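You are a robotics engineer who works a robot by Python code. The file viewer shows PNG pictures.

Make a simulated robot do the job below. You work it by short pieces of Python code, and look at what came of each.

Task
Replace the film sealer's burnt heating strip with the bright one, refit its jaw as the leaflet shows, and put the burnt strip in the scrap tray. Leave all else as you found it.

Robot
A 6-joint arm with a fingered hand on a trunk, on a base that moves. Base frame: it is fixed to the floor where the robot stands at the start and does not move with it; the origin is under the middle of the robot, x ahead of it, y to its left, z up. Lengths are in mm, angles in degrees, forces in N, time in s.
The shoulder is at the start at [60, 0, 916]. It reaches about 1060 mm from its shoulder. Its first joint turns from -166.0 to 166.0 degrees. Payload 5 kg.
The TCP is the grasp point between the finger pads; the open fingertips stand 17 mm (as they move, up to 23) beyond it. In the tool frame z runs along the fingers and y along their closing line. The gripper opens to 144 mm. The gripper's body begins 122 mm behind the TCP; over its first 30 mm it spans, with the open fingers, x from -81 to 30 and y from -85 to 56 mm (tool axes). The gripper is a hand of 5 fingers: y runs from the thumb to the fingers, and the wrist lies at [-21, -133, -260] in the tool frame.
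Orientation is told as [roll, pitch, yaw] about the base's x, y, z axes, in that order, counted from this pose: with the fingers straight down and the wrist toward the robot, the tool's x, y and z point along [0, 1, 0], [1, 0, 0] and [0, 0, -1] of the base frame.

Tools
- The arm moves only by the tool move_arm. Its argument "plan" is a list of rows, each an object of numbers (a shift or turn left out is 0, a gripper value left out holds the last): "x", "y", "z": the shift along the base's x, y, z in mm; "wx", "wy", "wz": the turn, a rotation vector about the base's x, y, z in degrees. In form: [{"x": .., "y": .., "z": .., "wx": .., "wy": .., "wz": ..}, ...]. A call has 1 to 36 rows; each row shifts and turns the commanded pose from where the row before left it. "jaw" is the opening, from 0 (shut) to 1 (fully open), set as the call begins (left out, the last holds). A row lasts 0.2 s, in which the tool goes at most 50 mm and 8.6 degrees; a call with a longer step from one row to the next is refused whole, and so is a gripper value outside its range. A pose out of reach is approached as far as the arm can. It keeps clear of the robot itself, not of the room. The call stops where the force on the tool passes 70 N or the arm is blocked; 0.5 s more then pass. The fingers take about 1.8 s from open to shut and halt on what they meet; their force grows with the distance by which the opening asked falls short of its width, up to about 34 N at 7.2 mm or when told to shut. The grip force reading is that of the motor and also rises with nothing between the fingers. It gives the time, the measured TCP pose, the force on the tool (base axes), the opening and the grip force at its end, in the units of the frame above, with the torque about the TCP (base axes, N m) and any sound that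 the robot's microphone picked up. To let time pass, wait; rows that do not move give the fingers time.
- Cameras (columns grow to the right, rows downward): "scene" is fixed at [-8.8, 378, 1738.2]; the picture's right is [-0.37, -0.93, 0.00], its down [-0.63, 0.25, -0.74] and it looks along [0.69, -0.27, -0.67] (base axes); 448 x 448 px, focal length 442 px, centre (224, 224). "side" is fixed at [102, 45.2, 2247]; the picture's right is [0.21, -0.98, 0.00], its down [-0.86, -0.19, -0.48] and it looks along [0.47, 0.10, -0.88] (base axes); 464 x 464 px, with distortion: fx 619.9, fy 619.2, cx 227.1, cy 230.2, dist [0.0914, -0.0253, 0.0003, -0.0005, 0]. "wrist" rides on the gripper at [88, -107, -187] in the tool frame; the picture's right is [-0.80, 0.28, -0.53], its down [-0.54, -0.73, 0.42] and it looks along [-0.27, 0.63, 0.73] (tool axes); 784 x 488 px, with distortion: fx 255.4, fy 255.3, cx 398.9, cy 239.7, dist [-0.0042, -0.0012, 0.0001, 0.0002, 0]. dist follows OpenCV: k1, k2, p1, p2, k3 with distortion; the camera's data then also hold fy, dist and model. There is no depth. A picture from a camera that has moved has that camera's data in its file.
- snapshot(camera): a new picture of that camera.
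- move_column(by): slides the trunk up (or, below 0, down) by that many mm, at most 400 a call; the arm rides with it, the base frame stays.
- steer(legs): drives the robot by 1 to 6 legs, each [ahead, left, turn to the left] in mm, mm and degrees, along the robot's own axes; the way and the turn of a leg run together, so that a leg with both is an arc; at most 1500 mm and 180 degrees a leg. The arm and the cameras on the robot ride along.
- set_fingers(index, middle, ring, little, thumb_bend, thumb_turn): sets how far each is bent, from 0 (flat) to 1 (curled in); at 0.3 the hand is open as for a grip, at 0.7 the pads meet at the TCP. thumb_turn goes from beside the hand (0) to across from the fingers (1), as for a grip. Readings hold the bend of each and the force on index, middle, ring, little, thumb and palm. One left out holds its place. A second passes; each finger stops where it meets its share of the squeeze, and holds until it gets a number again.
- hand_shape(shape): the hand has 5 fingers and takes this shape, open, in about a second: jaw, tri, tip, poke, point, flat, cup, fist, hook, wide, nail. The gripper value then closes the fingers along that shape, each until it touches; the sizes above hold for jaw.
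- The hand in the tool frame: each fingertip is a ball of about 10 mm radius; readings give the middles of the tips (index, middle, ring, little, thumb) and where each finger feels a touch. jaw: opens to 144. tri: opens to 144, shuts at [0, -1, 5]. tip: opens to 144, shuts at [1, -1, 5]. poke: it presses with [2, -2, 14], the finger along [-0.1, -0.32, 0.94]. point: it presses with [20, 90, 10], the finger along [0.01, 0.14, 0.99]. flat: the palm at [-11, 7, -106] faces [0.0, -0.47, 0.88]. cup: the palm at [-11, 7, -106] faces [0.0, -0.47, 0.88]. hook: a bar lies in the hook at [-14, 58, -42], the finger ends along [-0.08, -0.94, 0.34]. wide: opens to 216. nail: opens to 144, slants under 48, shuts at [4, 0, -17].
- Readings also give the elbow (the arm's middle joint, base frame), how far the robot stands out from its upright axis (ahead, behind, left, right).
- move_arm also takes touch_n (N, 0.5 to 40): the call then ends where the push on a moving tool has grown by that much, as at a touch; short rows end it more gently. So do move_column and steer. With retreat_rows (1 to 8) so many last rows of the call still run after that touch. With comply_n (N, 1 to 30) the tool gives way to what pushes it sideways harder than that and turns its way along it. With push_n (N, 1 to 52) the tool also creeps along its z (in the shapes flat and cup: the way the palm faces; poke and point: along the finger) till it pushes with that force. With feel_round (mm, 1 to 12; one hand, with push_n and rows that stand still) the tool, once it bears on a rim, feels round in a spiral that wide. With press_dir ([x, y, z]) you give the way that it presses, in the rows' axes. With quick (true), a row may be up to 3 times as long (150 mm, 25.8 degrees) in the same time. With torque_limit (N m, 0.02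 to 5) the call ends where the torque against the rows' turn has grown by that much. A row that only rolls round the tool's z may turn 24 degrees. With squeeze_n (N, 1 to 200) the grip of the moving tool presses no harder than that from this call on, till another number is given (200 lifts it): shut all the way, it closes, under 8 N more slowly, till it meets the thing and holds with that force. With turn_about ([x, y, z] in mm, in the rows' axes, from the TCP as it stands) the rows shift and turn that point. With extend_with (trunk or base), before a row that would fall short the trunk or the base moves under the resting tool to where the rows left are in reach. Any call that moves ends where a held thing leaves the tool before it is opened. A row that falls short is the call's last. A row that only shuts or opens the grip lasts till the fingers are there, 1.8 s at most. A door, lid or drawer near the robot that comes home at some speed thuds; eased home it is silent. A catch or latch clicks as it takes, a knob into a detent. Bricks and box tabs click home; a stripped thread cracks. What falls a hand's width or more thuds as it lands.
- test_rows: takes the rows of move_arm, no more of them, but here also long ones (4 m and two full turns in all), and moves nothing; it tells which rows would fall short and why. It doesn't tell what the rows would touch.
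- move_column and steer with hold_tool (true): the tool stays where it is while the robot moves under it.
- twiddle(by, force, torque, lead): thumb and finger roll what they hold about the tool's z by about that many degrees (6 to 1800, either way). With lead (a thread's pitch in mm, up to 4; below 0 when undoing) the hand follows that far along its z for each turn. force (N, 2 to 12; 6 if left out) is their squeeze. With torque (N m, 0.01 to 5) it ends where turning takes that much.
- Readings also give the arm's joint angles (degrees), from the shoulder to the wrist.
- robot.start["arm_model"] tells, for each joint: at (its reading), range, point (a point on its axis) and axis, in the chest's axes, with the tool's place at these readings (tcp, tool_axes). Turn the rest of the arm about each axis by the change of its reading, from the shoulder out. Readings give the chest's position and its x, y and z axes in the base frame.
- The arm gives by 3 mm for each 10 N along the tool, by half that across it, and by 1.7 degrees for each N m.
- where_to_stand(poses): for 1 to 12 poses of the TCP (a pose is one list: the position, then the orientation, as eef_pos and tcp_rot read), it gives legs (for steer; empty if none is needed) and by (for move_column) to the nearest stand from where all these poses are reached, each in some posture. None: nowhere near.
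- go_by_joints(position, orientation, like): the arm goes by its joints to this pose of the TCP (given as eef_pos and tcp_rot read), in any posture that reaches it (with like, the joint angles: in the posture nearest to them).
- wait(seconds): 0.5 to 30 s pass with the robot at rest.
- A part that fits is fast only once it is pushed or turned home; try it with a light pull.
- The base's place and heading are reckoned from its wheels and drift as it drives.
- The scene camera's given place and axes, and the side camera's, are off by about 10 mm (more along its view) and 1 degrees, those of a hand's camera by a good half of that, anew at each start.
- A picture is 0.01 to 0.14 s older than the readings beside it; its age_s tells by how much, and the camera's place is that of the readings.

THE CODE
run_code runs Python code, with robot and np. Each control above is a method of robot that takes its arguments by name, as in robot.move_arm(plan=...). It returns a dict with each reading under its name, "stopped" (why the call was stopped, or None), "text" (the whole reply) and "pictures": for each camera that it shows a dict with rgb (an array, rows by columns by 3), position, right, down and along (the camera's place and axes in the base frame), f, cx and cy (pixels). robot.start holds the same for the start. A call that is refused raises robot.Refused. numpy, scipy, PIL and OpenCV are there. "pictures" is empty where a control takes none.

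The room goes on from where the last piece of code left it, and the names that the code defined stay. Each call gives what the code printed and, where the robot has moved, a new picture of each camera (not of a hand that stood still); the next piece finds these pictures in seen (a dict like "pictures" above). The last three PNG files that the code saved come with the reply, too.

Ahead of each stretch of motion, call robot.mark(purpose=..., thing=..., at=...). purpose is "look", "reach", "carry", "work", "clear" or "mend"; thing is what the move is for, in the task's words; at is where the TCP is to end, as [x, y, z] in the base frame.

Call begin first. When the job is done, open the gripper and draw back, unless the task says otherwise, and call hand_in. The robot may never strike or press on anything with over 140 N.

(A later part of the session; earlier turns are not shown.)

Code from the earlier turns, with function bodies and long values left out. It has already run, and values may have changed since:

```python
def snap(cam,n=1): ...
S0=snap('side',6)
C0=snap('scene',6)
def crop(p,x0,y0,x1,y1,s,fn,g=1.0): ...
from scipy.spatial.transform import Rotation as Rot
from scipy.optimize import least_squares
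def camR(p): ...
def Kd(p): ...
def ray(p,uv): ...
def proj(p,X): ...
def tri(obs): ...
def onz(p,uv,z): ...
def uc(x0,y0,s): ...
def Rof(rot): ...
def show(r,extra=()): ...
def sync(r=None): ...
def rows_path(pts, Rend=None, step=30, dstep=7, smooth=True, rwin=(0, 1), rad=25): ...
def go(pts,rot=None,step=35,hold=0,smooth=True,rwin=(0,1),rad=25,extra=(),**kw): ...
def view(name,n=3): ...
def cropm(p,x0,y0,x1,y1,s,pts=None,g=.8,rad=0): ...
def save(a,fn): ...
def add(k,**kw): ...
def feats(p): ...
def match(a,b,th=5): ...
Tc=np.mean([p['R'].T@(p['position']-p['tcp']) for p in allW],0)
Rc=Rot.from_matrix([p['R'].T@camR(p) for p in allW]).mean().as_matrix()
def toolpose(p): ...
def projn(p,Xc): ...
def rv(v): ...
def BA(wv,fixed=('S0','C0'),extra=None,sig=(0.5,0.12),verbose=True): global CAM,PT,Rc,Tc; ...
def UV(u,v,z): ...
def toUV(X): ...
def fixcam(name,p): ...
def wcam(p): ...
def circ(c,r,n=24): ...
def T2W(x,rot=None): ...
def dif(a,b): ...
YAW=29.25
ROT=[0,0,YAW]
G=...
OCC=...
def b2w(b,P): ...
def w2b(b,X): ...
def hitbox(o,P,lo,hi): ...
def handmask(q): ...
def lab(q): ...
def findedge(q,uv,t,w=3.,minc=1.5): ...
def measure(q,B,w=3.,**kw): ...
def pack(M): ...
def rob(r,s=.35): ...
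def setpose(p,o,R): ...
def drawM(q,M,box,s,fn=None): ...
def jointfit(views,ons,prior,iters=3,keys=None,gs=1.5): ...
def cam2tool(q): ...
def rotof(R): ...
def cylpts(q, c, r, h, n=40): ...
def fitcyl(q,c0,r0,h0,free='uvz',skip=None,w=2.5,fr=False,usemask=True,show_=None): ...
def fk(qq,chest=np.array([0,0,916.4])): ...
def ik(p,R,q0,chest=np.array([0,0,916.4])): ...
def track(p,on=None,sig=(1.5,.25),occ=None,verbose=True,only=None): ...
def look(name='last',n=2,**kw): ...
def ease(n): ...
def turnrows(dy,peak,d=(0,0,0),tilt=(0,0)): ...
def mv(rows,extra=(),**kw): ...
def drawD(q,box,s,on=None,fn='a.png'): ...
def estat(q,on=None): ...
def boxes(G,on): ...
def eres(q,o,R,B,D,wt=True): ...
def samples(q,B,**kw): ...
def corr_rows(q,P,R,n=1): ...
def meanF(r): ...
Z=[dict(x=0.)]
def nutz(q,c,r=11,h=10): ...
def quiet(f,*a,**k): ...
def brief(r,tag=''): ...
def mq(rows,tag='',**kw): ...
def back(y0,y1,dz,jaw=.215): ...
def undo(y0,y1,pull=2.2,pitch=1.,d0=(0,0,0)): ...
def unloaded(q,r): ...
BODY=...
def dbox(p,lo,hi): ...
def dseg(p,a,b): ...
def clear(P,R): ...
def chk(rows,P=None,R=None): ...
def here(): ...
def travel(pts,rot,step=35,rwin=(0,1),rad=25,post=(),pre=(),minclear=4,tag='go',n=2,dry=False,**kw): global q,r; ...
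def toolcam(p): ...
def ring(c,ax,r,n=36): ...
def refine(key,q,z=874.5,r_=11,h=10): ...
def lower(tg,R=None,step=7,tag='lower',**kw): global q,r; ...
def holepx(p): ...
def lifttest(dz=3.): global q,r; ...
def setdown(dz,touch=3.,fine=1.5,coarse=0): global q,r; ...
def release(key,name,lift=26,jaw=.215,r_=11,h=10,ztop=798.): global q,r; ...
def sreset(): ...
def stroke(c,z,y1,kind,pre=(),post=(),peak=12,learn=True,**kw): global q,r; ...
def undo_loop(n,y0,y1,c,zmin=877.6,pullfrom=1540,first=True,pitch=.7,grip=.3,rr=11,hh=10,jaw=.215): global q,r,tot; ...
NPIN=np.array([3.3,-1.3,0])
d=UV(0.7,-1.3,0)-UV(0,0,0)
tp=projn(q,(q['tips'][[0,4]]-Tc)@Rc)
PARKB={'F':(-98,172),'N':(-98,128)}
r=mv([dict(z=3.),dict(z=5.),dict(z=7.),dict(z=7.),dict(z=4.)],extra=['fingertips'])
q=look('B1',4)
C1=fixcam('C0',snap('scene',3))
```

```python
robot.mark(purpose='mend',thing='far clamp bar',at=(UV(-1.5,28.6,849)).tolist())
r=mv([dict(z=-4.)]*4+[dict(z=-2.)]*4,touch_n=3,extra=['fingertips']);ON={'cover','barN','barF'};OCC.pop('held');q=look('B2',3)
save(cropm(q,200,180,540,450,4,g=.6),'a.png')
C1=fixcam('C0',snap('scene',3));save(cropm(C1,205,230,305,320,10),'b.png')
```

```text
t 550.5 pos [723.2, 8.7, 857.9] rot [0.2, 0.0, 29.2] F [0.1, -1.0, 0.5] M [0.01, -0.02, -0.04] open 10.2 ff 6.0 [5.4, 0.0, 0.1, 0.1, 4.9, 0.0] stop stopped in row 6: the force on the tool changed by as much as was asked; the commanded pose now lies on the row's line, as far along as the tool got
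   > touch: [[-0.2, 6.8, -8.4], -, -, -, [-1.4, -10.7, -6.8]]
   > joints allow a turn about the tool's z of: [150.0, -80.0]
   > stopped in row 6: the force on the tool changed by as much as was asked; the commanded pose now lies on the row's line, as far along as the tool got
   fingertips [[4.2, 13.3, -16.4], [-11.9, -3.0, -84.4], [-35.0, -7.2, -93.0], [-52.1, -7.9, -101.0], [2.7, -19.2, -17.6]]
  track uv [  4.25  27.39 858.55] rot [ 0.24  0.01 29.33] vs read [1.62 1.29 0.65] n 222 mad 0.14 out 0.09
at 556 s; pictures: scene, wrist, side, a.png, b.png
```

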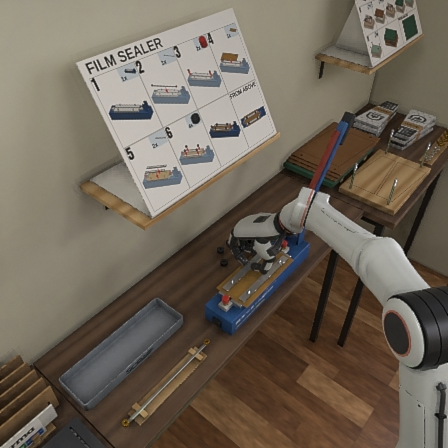

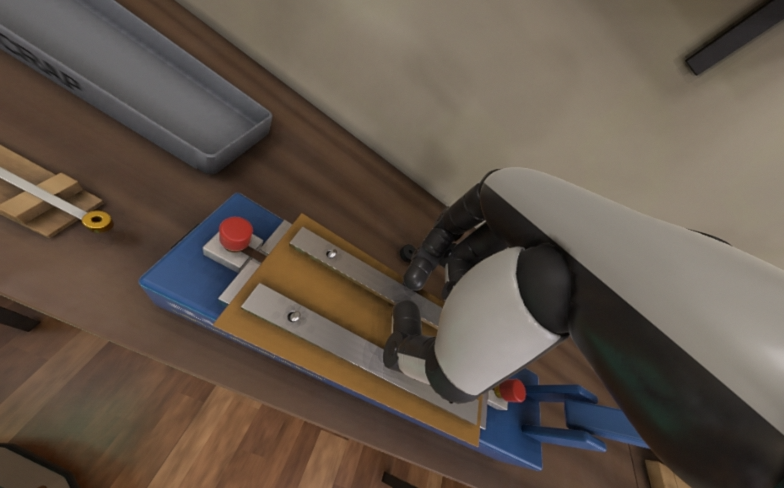

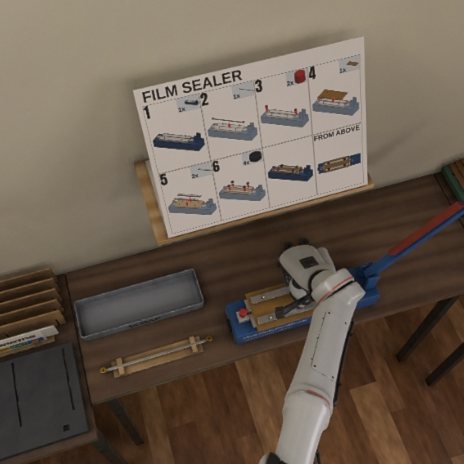

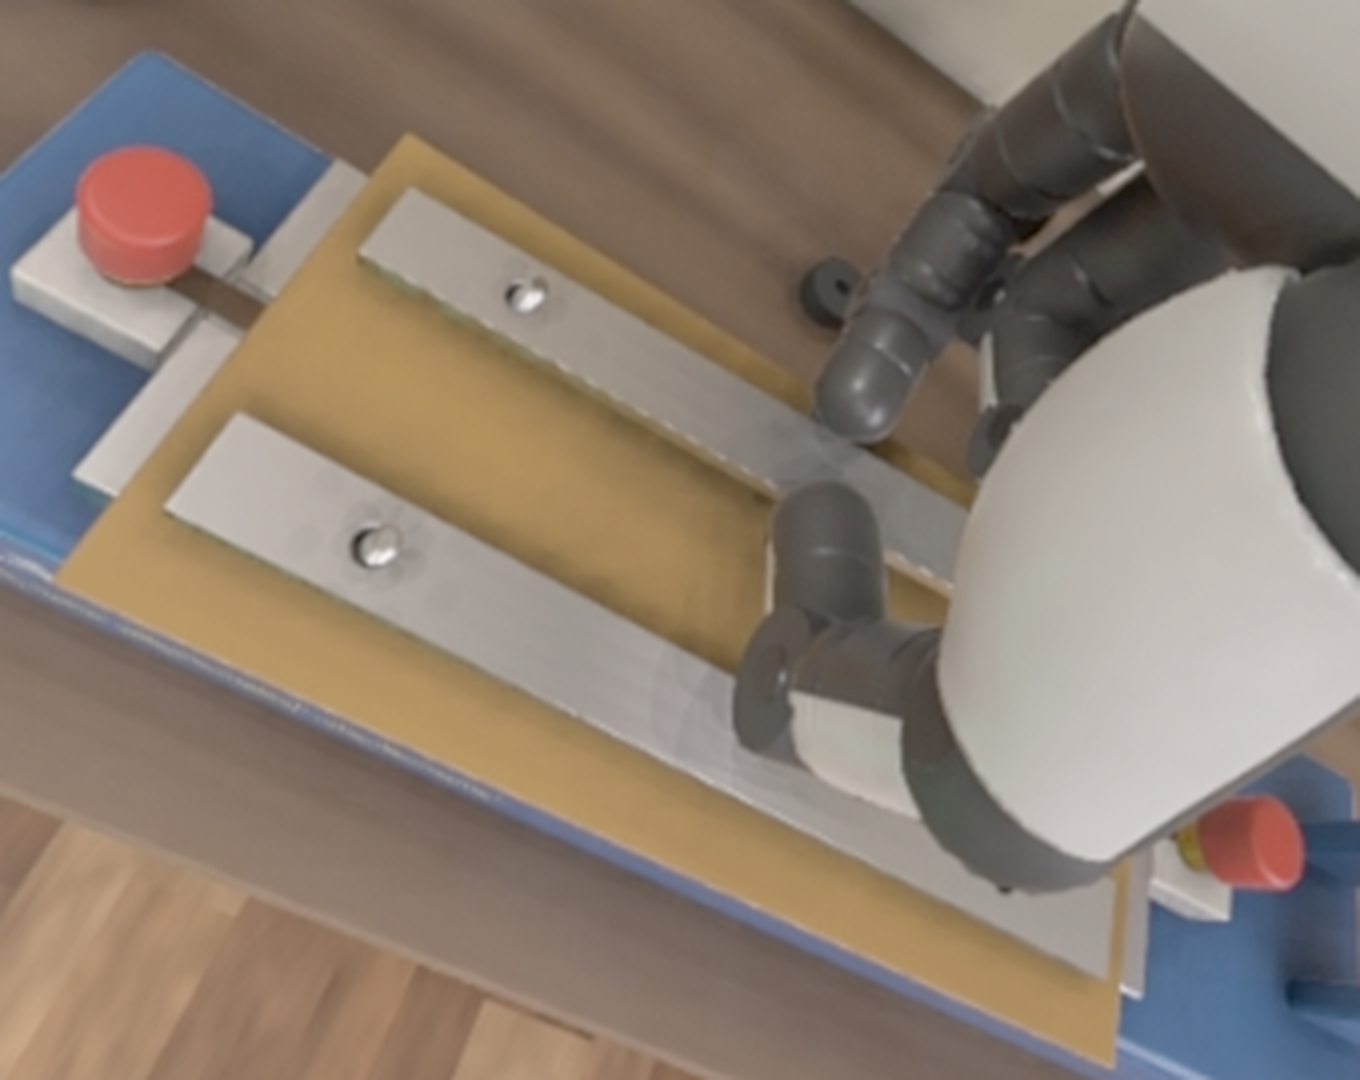

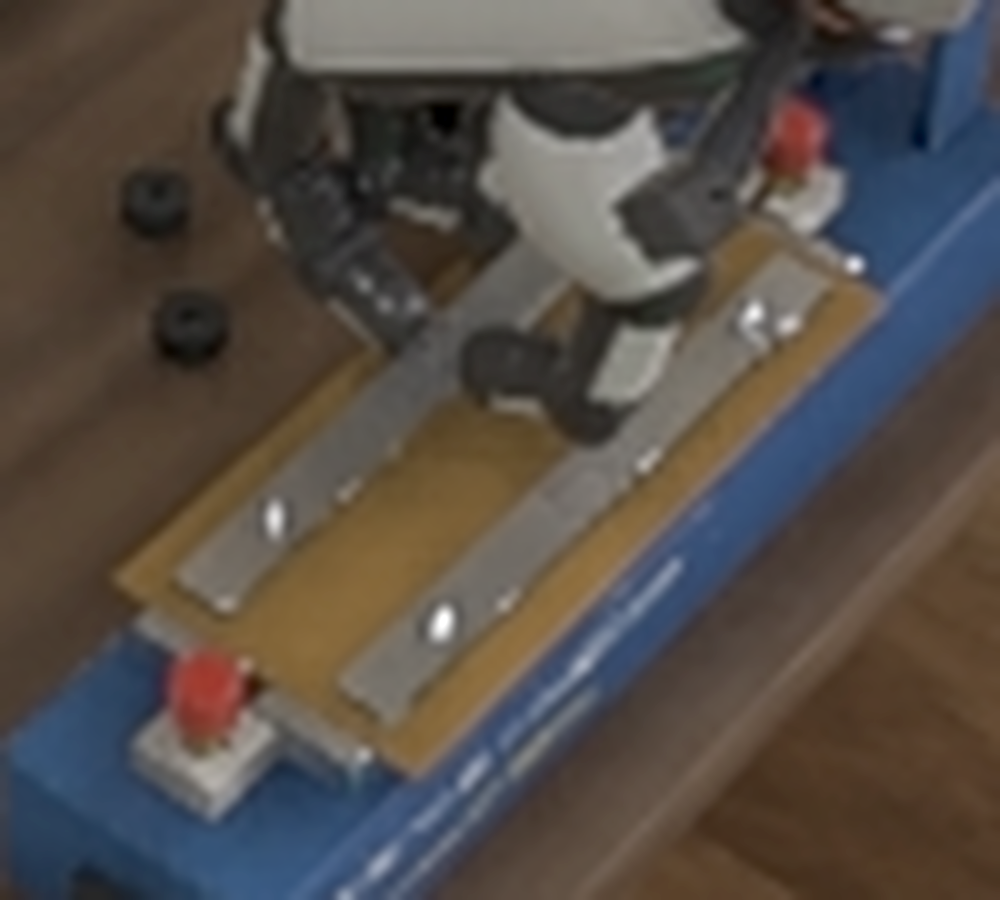

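```python
def UVR():
    a=np.radians(YAW);return np.array([[np.sin(a),-np.cos(a),0],[np.cos(a),np.sin(a),0],[0,0,1.]]).T
def partpose(x): return UV(*x[:3]),UVR()@Rot.from_euler('xyz',x[3:6],degrees=True).as_matrix()
def fixtrack(name,p,on,occ=None):
    c0=CAM[name];o0,R0_=c0['position'],camR(c0);p=dict(p);B=boxes(G,on);x=np.zeros(6)
    for w_ in (1.5,1.2):
        D=pack(measure(setpose(p,o0+x[:3],rv(x[3:])@R0_),B,w=w_,step=8,occ=occ))
        f=lambda x:np.r_[rob(eres(p,o0+x[:3],rv(x[3:])@R0_,B,D),.2)*.5,x/np.repeat((3,.2),3)];x=least_squares(f,x,method='lm').x
    qq=setpose(p,o0+x[:3],rv(x[3:])@R0_);print(name,x,np.median(np.abs(eres(p,qq['position'],camR(qq),B,D,False))));return qq
_ON=ON;G.update(nu0=-100,nu1=100.5,fu0=-100,fu1=100.5,nv0=-35.8,nv1=-17.8,fv0=18.8,fv1=36.8,rz=858.2)
CAM['C0']=fixtrack('C0',C0,{'cover','barN','barF'});CAM['S0']=fixtrack('S0',S0,{'cover','barN','barF'})
def handocc(cam,X,qh):
    P,R=qh['P'],qh['Rt'];o=cam['position'];tp=qh['tips'];m=np.zeros(len(X),bool)
    sp=list(BODY)+[(tuple(tp[0]+t*(np.array([3,52,-50])-tp[0])),14) for t in(0,.33,.66)]+[(tuple(tp[4]+t*(np.array([0,-55,-25])-tp[4])),15) for t in(0,.33,.66,1)]+[((0,-55,-55),18),((-12,5,-55),18)]
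    for c0,r0 in sp:
        c1=P+R@np.array(c0,float);d=X-o;t=np.clip(((c1-o)@d.T)/(d*d).sum(1),0,1);m|=np.linalg.norm(o+t[:,None]*d-c1,axis=1)<r0
    return m
def fitpart(cams,dims,x0,sig,qh=None,step=5,ws=(3,2,1.3),toponly=False,ends=True,extra=None,occ=None,hole=None):
    # box with top face centre at x[:3] (u,v,z), angles x[3:6]
    L,W_,T=dims;x=np.array(x0,float);x0=x.copy();sig=np.array(sig,float)
    for w_ in ws:
        c0,R=partpose(x);obs=[]
        for cam in cams:
            o=cam['position'];ob=(o-c0)@R;P=[];Td=[]
            for s_ in(-1,1):
                zz=-T if (ob[1]*s_>W_/2 and not toponly) else 0
                for t in np.arange(-L/2+3,L/2-2.9,step): P.append([t,s_*W_/2,zz]);Td.append([1,0,0])
                zz=-T if (ob[0]*s_>L/2 and not toponly) else 0
                if ends:
                    for t in np.arange(-W_/2+3,W_/2-2.9,min(step,3)): P.append([s_*L/2,t,zz]);Td.append([0,1,0])
            P=np.array(P);X=c0+P@R.T;Rc_=camR(cam);uv=projn(cam,(X-o)@Rc_);t=projn(cam,(X+np.array(Td)@R.T-o)@Rc_)-uv;t/=np.linalg.norm(t,axis=1)[:,None]
            H,Wd=cam['rgb'].shape[:2];ok=(uv[:,0]>7)&(uv[:,0]<Wd-8)&(uv[:,1]>7)&(uv[:,1]<H-8)
            if Wd==784: hk=handmask(cam);ok[ok]&=hk[uv[ok,1].astype(int),uv[ok,0].astype(int)]==0
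            elif qh is not None: ok&=~handocc(cam,X,qh)
            for l2,h2 in (occ or []): ok&=~hitbox(toUV(o),toUV(X),l2,h2)
            mm=[(i,findedge(cam,uv[i],t[i],w_ if Wd==784 else min(w_,1.5))) for i in np.where(ok)[0]];mm=[(i,e) for i,e in mm if e]
            if mm: obs.append((cam,P[[m[0] for m in mm]],np.array([m[1][0] for m in mm]),np.array([m[1][1] for m in mm])))
        def res(x):
            c0,R=partpose(x);return [((projn(cam,(c0+P@R.T-cam['position'])@camR(cam))-U)*N).sum(1) for cam,P,U,N in obs]
        f=lambda x:np.concatenate([rob(e,.6 if w_>2.5 else .3)*.6 for e in res(x)]+[(x-x0)/sig]+([extra(x)] if extra else []))
        x=least_squares(f,x,method='lm',x_scale=sig).x
    fitpart.obs=obs;print('  part',x,[(len(e),np.median(np.abs(e)).round(2)) for e in res(x)]);return x
def outline(x,dims,n=25):
    L,W_,T=dims;c0,R=partpose(x);P=[[t,s_*W_/2,0] for s_ in(-1,1) for t in np.linspace(-L/2,L/2,n)]+[[s_*L/2,t,0] for s_ in(-1,1) for t in np.linspace(-W_/2,W_/2,5)]
    return c0+np.array(P)@R.T
def ppt(x,p): c0,R=partpose(x);return toUV(c0+np.array(p,float)@R.T)
BAR=(200,18,3.)
C1=fixcam('C0',C1);C1.pop('ims',None);C1.pop('lab',None)
xn=fitpart([q,C1],BAR,[0.3,-26.8,858.2,0,0,0],[2,2,.5,.5,.5,1],q)
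xb=fitpart([q,C1],BAR,[0.3,26.5,867,0,-5,0],[2,2,3,2,3,2],q,ws=(4,3,2,1.3))
print('holes',ppt(xb,[[-70,0,-3],[70,0,-3]]),'ends',ppt(xb,[[-100,0,-3],[100,0,-3]]))
save(cropm(q,270,200,460,340,7,proj(q,outline(xb,BAR)),g=.6),'a.png');save(cropm(C1,205,230,305,320,10,proj(C1,outline(xb,BAR))),'b.png')
```

```text
C0 [ 0.81  1.64 -0.46 -0.19  0.07  0.08] 0.08884360503410103
S0 [ 3.12  3.47 -2.12 -0.15  0.09  0.  ] 0.18685964496605234
  part [ -0.69 -26.15 858.71  -0.14  -0.9   -0.55] [(75, np.float64(0.19)), (69, np.float64(0.2))]
  part [ -0.55  26.66 867.37  -6.09  -3.48  -0.62] [(41, np.float64(0.14)), (46, np.float64(0.25))]
holes [[-70.24  27.1  860.15]
 [ 69.49  25.59 868.64]] ends [[-100.19   27.42  858.33]
 [  99.43   25.26  870.46]]
at 556 s; pictures: a.png, b.png
```

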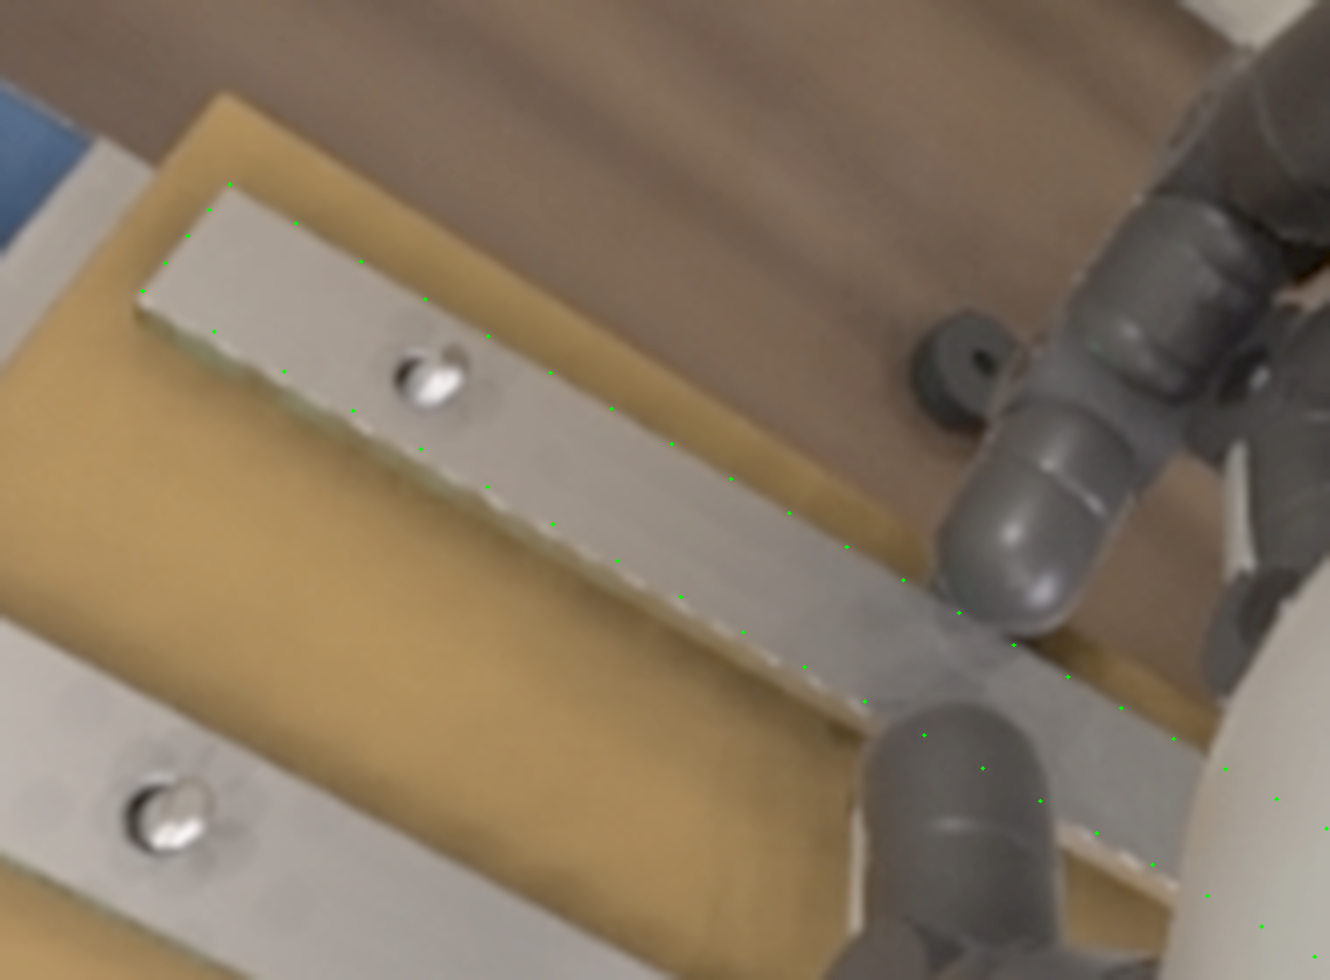

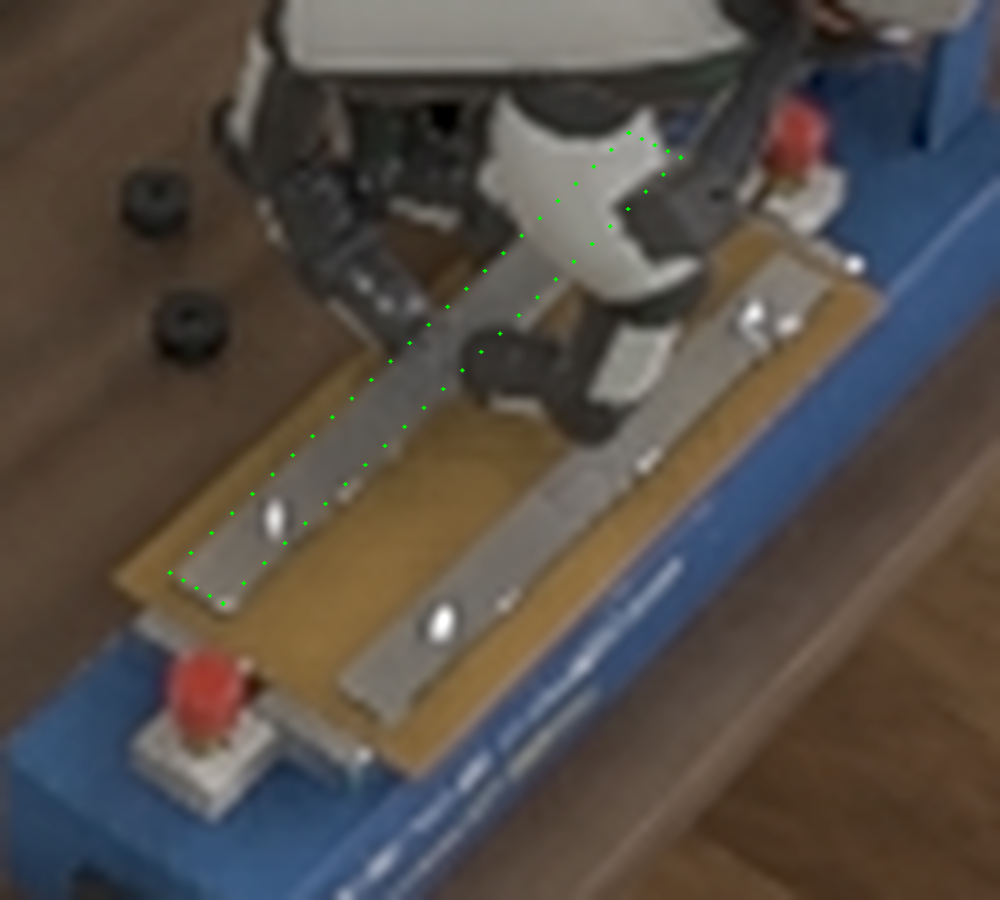

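```python
xn=fitpart([q,C1],BAR,[0.3,-26.8,858.2,0,0,0],[2,2,.5,.5,.5,1],q,toponly=True)
xb=fitpart([q,C1],BAR,[0.3,26.5,867,0,-4,0],[2,2,3,2,3,2],q,ws=(3,2,1.3),toponly=True)
H=ppt(xb,[[-70,0,-3],[70,0,-3]]);print('holes',H)
def duv(u,v,z=0.):
    d=UV(u,v,0)-UV(0,0,0);return dict(x=float(d[0]),y=float(d[1]),z=float(z))
dv=float(np.clip((27.6-H[1,1])/2,.6,1.5));print(dv)
r=mv([duv(0,dv)]+[dict(z=-1.5)]*8,touch_n=2.5);q=look()
save(cropm(q,270,200,460,340,7,g=.6),'a.png')
```

```text
part [ -0.55 -26.81 859.32   0.47  -0.41  -0.56] [(74, np.float64(0.2)), (70, np.float64(0.11))]
  part [ -0.88  25.35 868.08   1.83  -4.61  -1.21] [(41, np.float64(0.09)), (47, np.float64(0.18))]
holes [[-70.39  26.92 859.46]
 [ 69.12  23.97 870.71]]
1.5
t 563.1 pos [727.1, 10.8, 849.5] rot [0.2, -0.1, 29.2] F [0.3, -1.2, -0.1] M [0.0, 0.01, 0.02] open 9.3 ff 6.1 [5.9, 0.0, 0.0, 0.0, 5.1, 0.0] stop stopped in row 9: the force on the tool changed by as much as was asked; the commanded pose now lies on the row's line, as far along as the tool got
   > touch: [[0.8, 8.6, -8.3], -, -, -, [-2.1, -10.4, -7.0]]
   > joints allow a turn about the tool's z of: [20.0, -80.0]
   > stopped in row 9: the force on the tool changed by as much as was asked; the commanded pose now lies on the row's line, as far along as the tool got
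  track uv [  4.15  29.62 850.45] rot [ 0.29 -0.   29.37] vs read [-0.39  0.37  0.95] n 215 mad 0.14 out 0.11
at 565 s; pictures: scene, wrist, side, a.png
```

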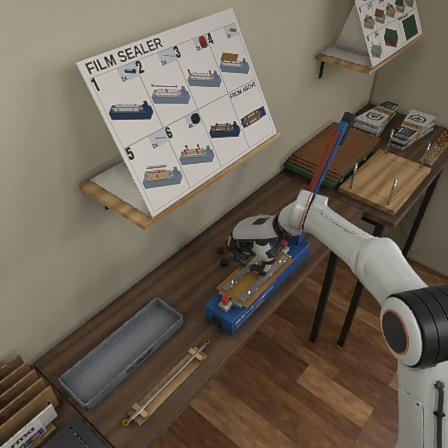

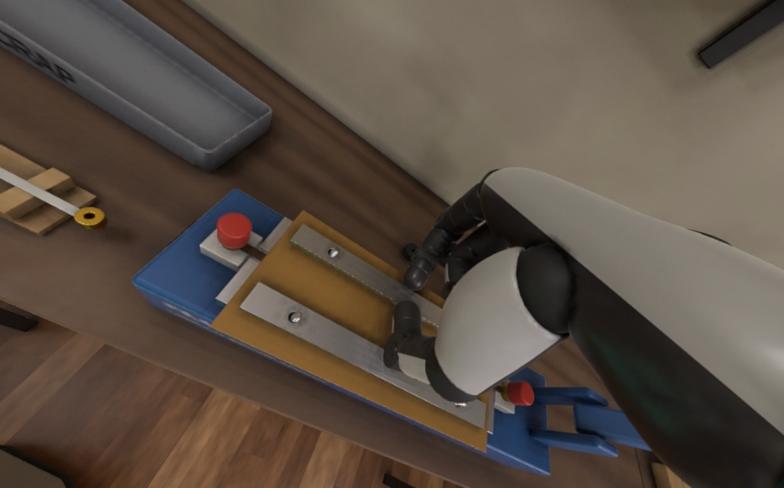

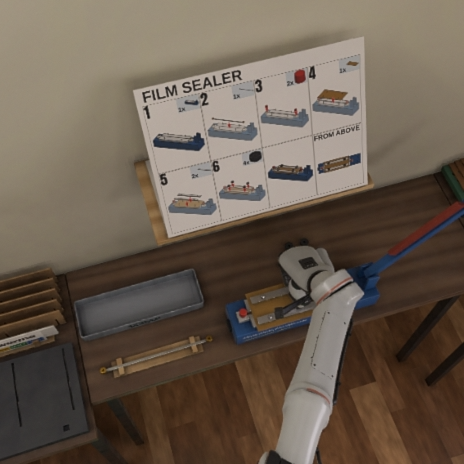

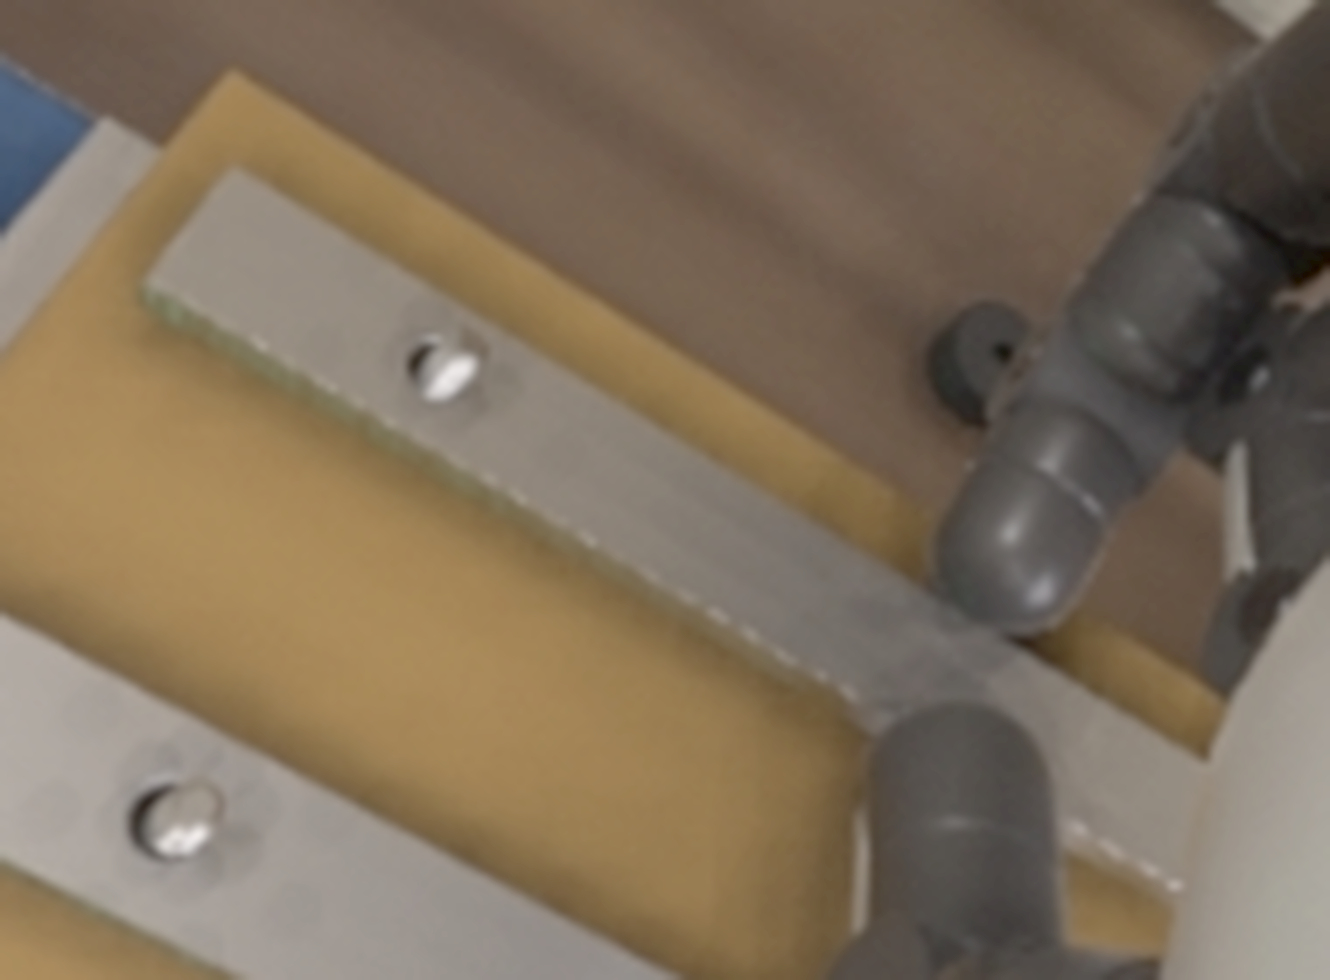

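```python
C1=fixcam('C0',snap('scene',2))
xb=fitpart([q,C1],BAR,[0,27.5,858.2,0,0,0],[2,2,.3,.3,.2,1],q,ws=(3,2,1.3),toponly=True)
NPIN=np.array([-1.,-1.2,0])
def nailgrip(xb,zs,sq=15,lift0=1.5,jaw=None):
    global r,q
    c0,R=partpose(xb);tg=np.r_[c0[:2],zs]-q['Rt']@NPIN*[1,1,0];d=tg-q['P']
    if jaw is not None: r=mq([dict(z=lift0)]+Z+[dict(x=float(d[0])/2,y=float(d[1])/2)]*2+[dict(z=-lift0/2)]*2,'shift',jaw=jaw)
    r=mq(Z*2,'press',push_n=3)
    r=mq(Z*3,'shut',jaw=0,squeeze_n=sq,push_n=3);q=look(verbose=False);print('   uv',toUV(q['P']),r['finger forces'][::4],r.get('touch'))
nailgrip(xb,849,jaw=25/144)
robot.mark(purpose='carry',thing='far clamp bar',at=(UV(*PARKB['F'],776)-T2W(NPIN)).tolist())
r=mv([dict(z=3.),dict(z=4.),dict(z=3.)]);q=look('B3',3,on={'cover','barN'})
C1=fixcam('C0',snap('scene',2))
def inhand(q,x=-1,y=-1.2,ztop=-9.5):
    c0=q['P']+q['Rt']@np.array([x,y,ztop]);return np.r_[toUV(c0),0,0,rotof(q['Rt'])[2]-YAW]
xb=fitpart([q,C1],BAR,inhand(q),[2,2,1.5,2,4,2],q,ws=(4,3,2,1.3),toponly=True)
save(cropm(q,270,200,460,340,7,proj(q,outline(xb,BAR)),g=.6),'a.png')
```

```text
part [ -0.84  28.86 858.31  -0.05   0.05   0.13] [(40, np.float64(0.09)), (44, np.float64(0.39))]
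shift t 571.7 uv [ -2.    29.15 852.2 ] [0.2, 0.0, 29.2] F [ 0.7 -0.5  0.6] M [0.0, 0.0, 0.02] open 25.1 None []
press t 572.3 uv [ -2.03  30.31 848.6 ] [0.2, -0.1, 29.2] F [0.4  0.52 0.55] M [0.01, -0.04, 0.01] open 25.5 None []
shut t 574.0 uv [ -2.25  30.32 848.1 ] [0.2, -0.1, 29.2] F [0.75 0.05 2.79] M [0.02, -0.01, -0.03] open 10.9 None []
   uv [ -2.02  30.11 848.7 ] [8.7, 8.3] [[1.2, 6.5, -9.3], None, None, None, [-0.9, -11.2, -8.1]]
t 575.1 pos [723.1, 16.9, 856.2] rot [0.2, -0.1, 29.2] F [-0.5, -0.2, -0.7] M [0.01, 0.0, 0.0] open 9.0 ff 15.0 [13.7, 0.0, 0.0, 0.1, 13.8, 0.1] stop None
   > touch: [[-0.9, 7.3, -6.4], -, -, -, [-2.3, -11.3, -6.9]]
   > joints allow a turn about the tool's z of: [20.0, -80.0]
  track uv [ -1.86  29.62 857.06] rot [ 0.23 -0.07 29.37] vs read [ 0.67 -0.49  0.86] n 228 mad 0.13 out 0.11
  part [ -0.37  27.95 866.4    2.94  -2.83   0.3 ] [(40, np.float64(0.08)), (47, np.float64(0.21))]
at 575 s; pictures: scene, wrist, side, a.png
```

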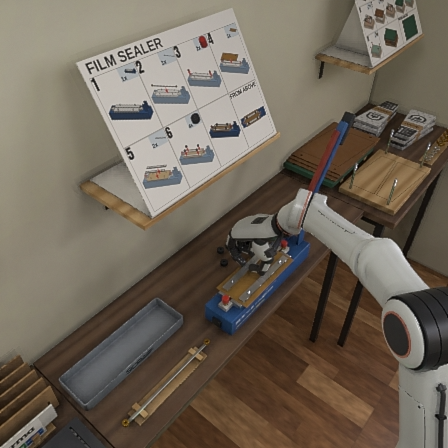

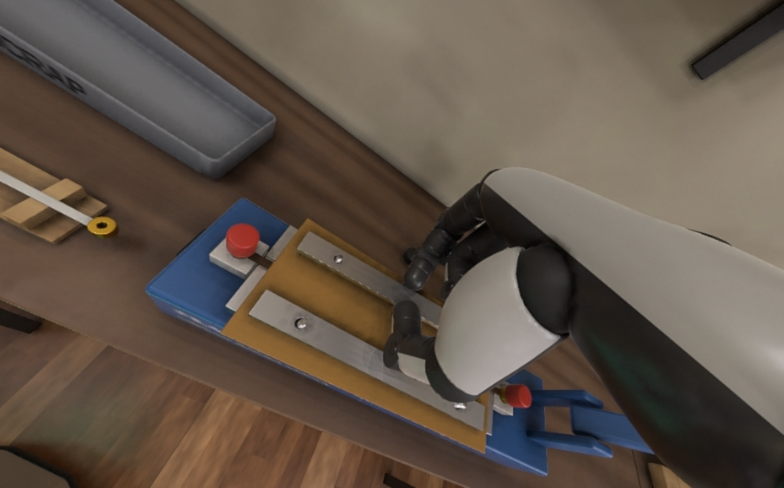

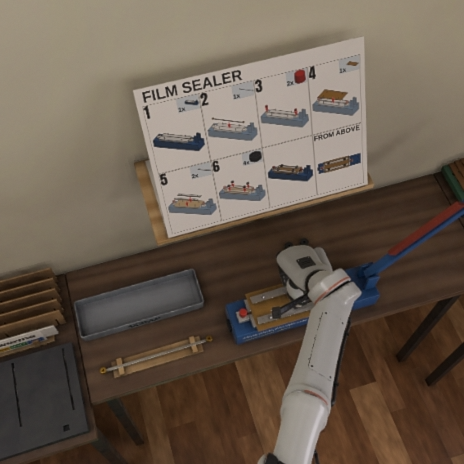

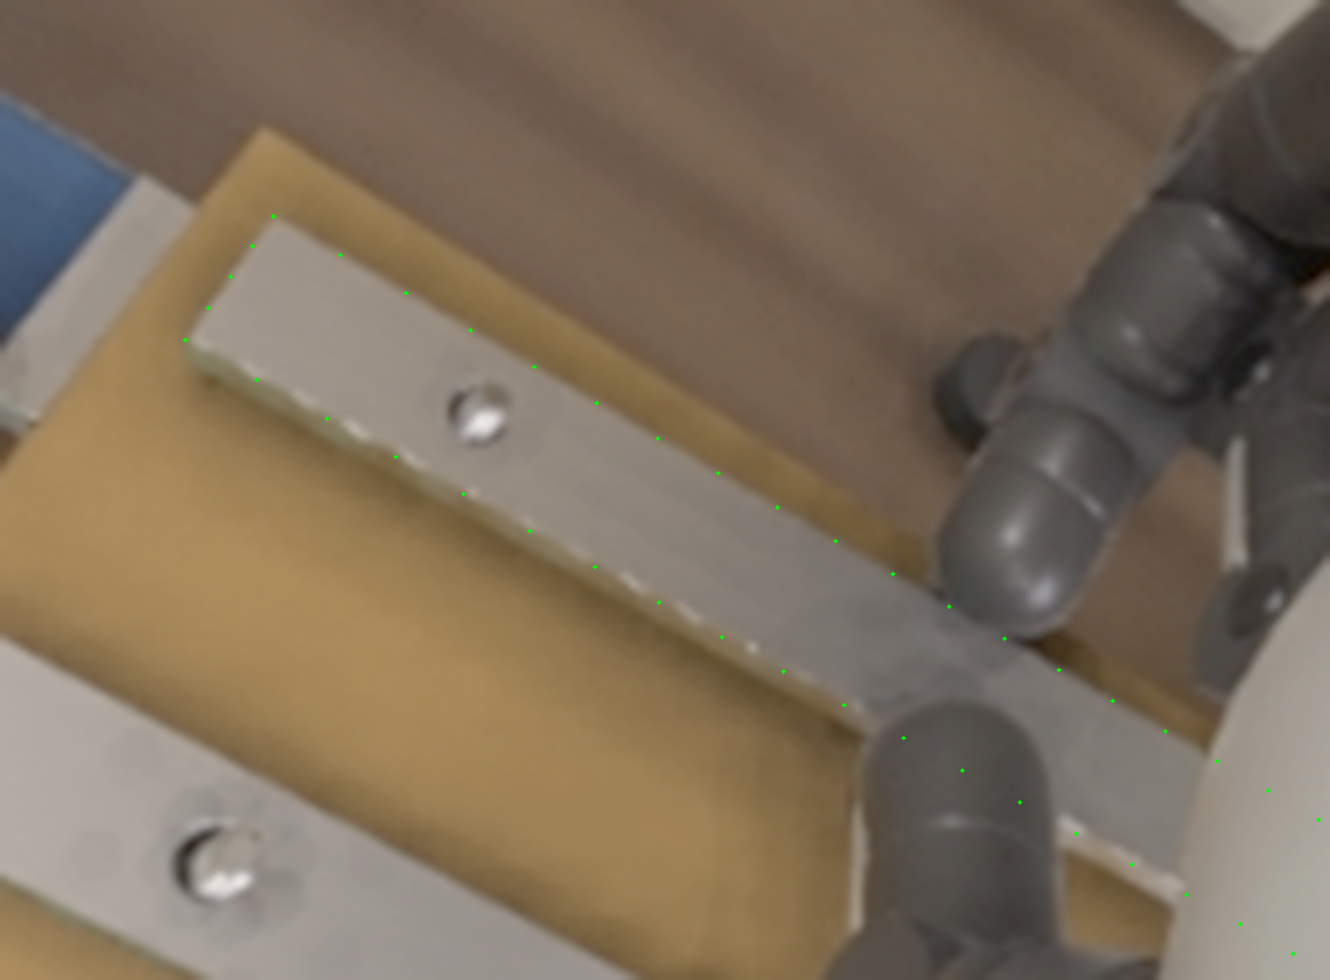

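```python
ON={'cover','barN'}
r=mv([dict(z=3.),dict(z=5.),dict(z=6.),dict(z=6.),dict(z=3.)]);q=look('B4',3)
C1=fixcam('C0',snap('scene',2))
x0=inhand(q);x0[4]=-4
xb=fitpart([q,C1],BAR,x0,[2,2,1.5,2,4,2],q,ws=(6,4,3,2,1.3),toponly=True)
save(cropm(q,270,200,460,340,7,proj(q,outline(xb,BAR)),g=.6),'a.png')
```

```text
t 576.6 pos [723.7, 17.2, 880.1] rot [0.2, -0.1, 29.2] F [-0.2, -0.3, -1.3] M [0.0, 0.0, -0.02] open 9.0 ff 15.2 [13.7, 0.0, 0.1, 0.1, 13.8, 0.0] stop None
   > touch: [[-1.5, 8.1, -7.0], -, -, -, [-2.1, -11.3, -6.9]]
   > joints allow a turn about the tool's z of: [140.0, -70.0]
  track uv [ -1.72  30.28 879.8 ] rot [ 0.19 -0.09 29.34] vs read [ 0.73 -0.59 -0.3 ] n 197 mad 0.13 out 0.13
  part [ -0.19  28.6  889.56   1.27  -2.78   0.54] [(39, np.float64(0.13)), (45, np.float64(0.21))]
at 577 s; pictures: scene, wrist, side, a.png
```

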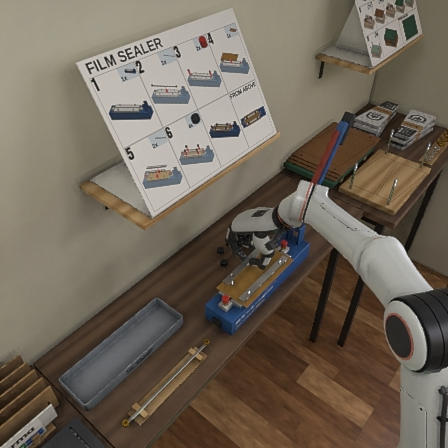

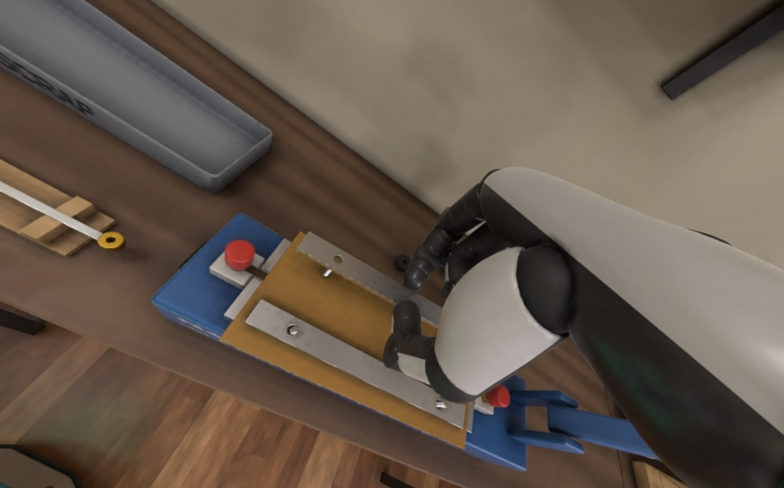

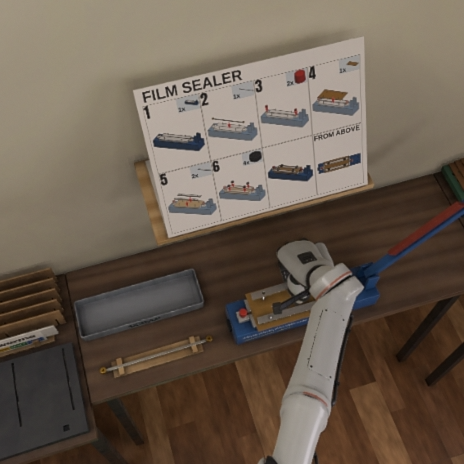

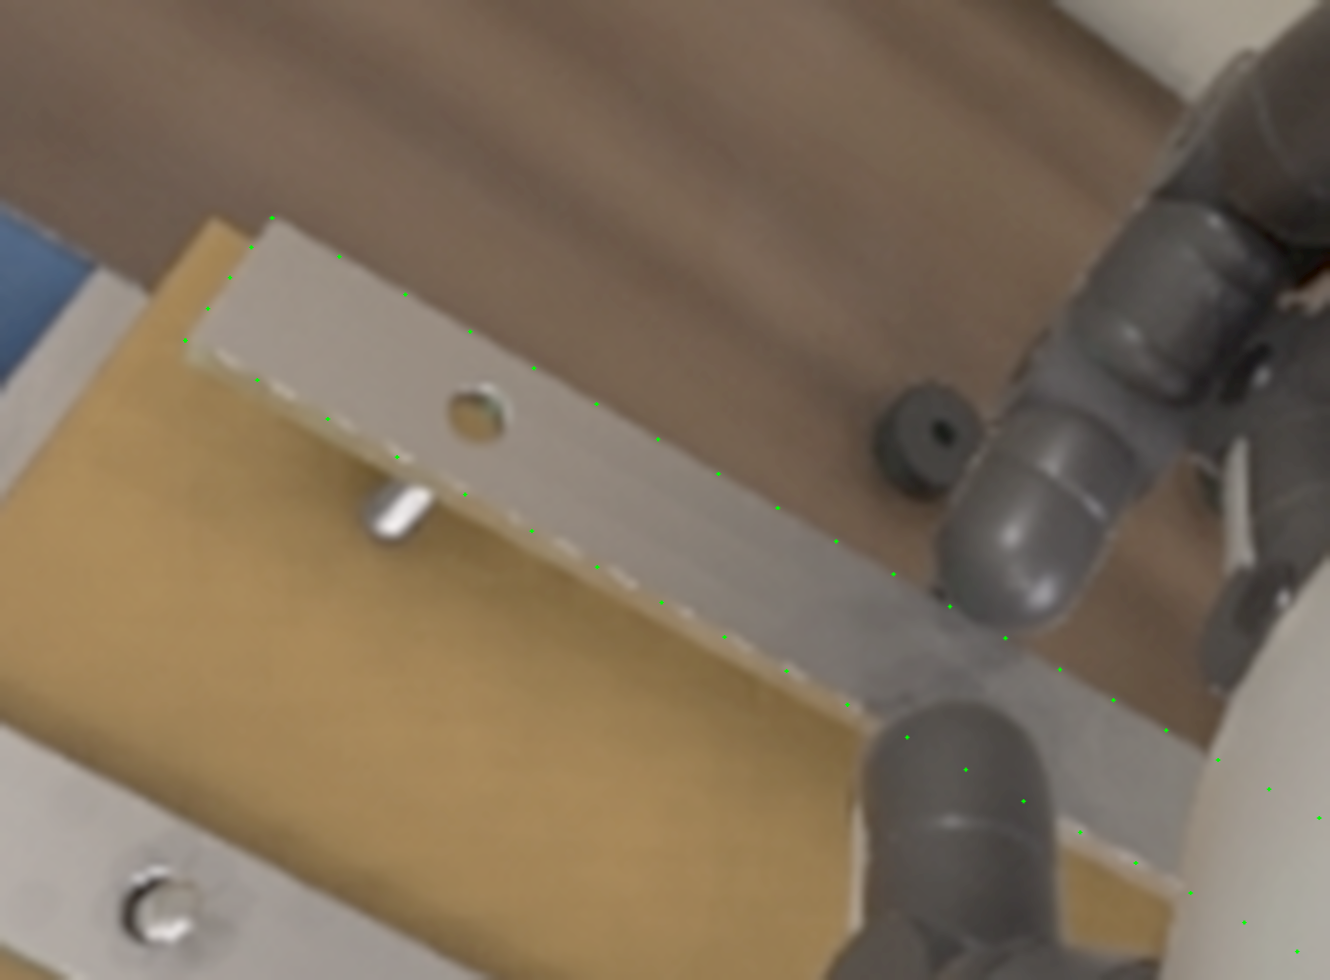

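```python
BODY+=[((0,-58,-25),14),((0,-60,-55),16),((3,55,-45),14)]
PARKB={'F':(-88,172),'N':(-96,130)}
u_,v_=PARKB['F'];tg=UV(u_,v_,796)-T2W(NPIN)
travel([UV(-25,80,886),UV(-65,135,868),UV(u_,v_,820),tg],ROT,step=18,n=3)
x0=inhand(q);x0[4]=-3;C1=fixcam('C0',snap('scene',2))
xb=fitpart([q,C1],BAR,x0,[2,2,1.5,2,4,2],q,ws=(6,4,3,2,1.3),toponly=True)
print(ppt(xb,[[-100,0,-3],[100,0,-3]]))
save(cropm(q,230,150,490,370,5,proj(q,outline(xb,BAR)),g=.6),'a.png')
```

```text
rows 18 clear {'shelf': 7, 'leaf': 30, 'wall': 29, 'jaw': 27}
go t 580.4 uv [-88.86 173.04 795.7 ] [0.0, -0.1, 29.2] F [ 0.3 -0.7 -1.1] M [-0.02, 0.0, 0.04] open 8.8 None []
  track uv [-89.27 173.36 794.46] rot [-0.02 -0.36 29.45] vs read [ 0.08  0.52 -1.24] n 42 mad 0.07 out 0.0
      err [ 0.01  0.32 -1.54]
  part [-87.87 171.38 804.18   2.86  -4.16   0.14] [(40, np.float64(0.06)), (46, np.float64(0.09))]
[[-187.39  171.29  793.93]
 [  12.08  171.77  808.44]]
at 580 s; pictures: scene, wrist, side, a.png
```

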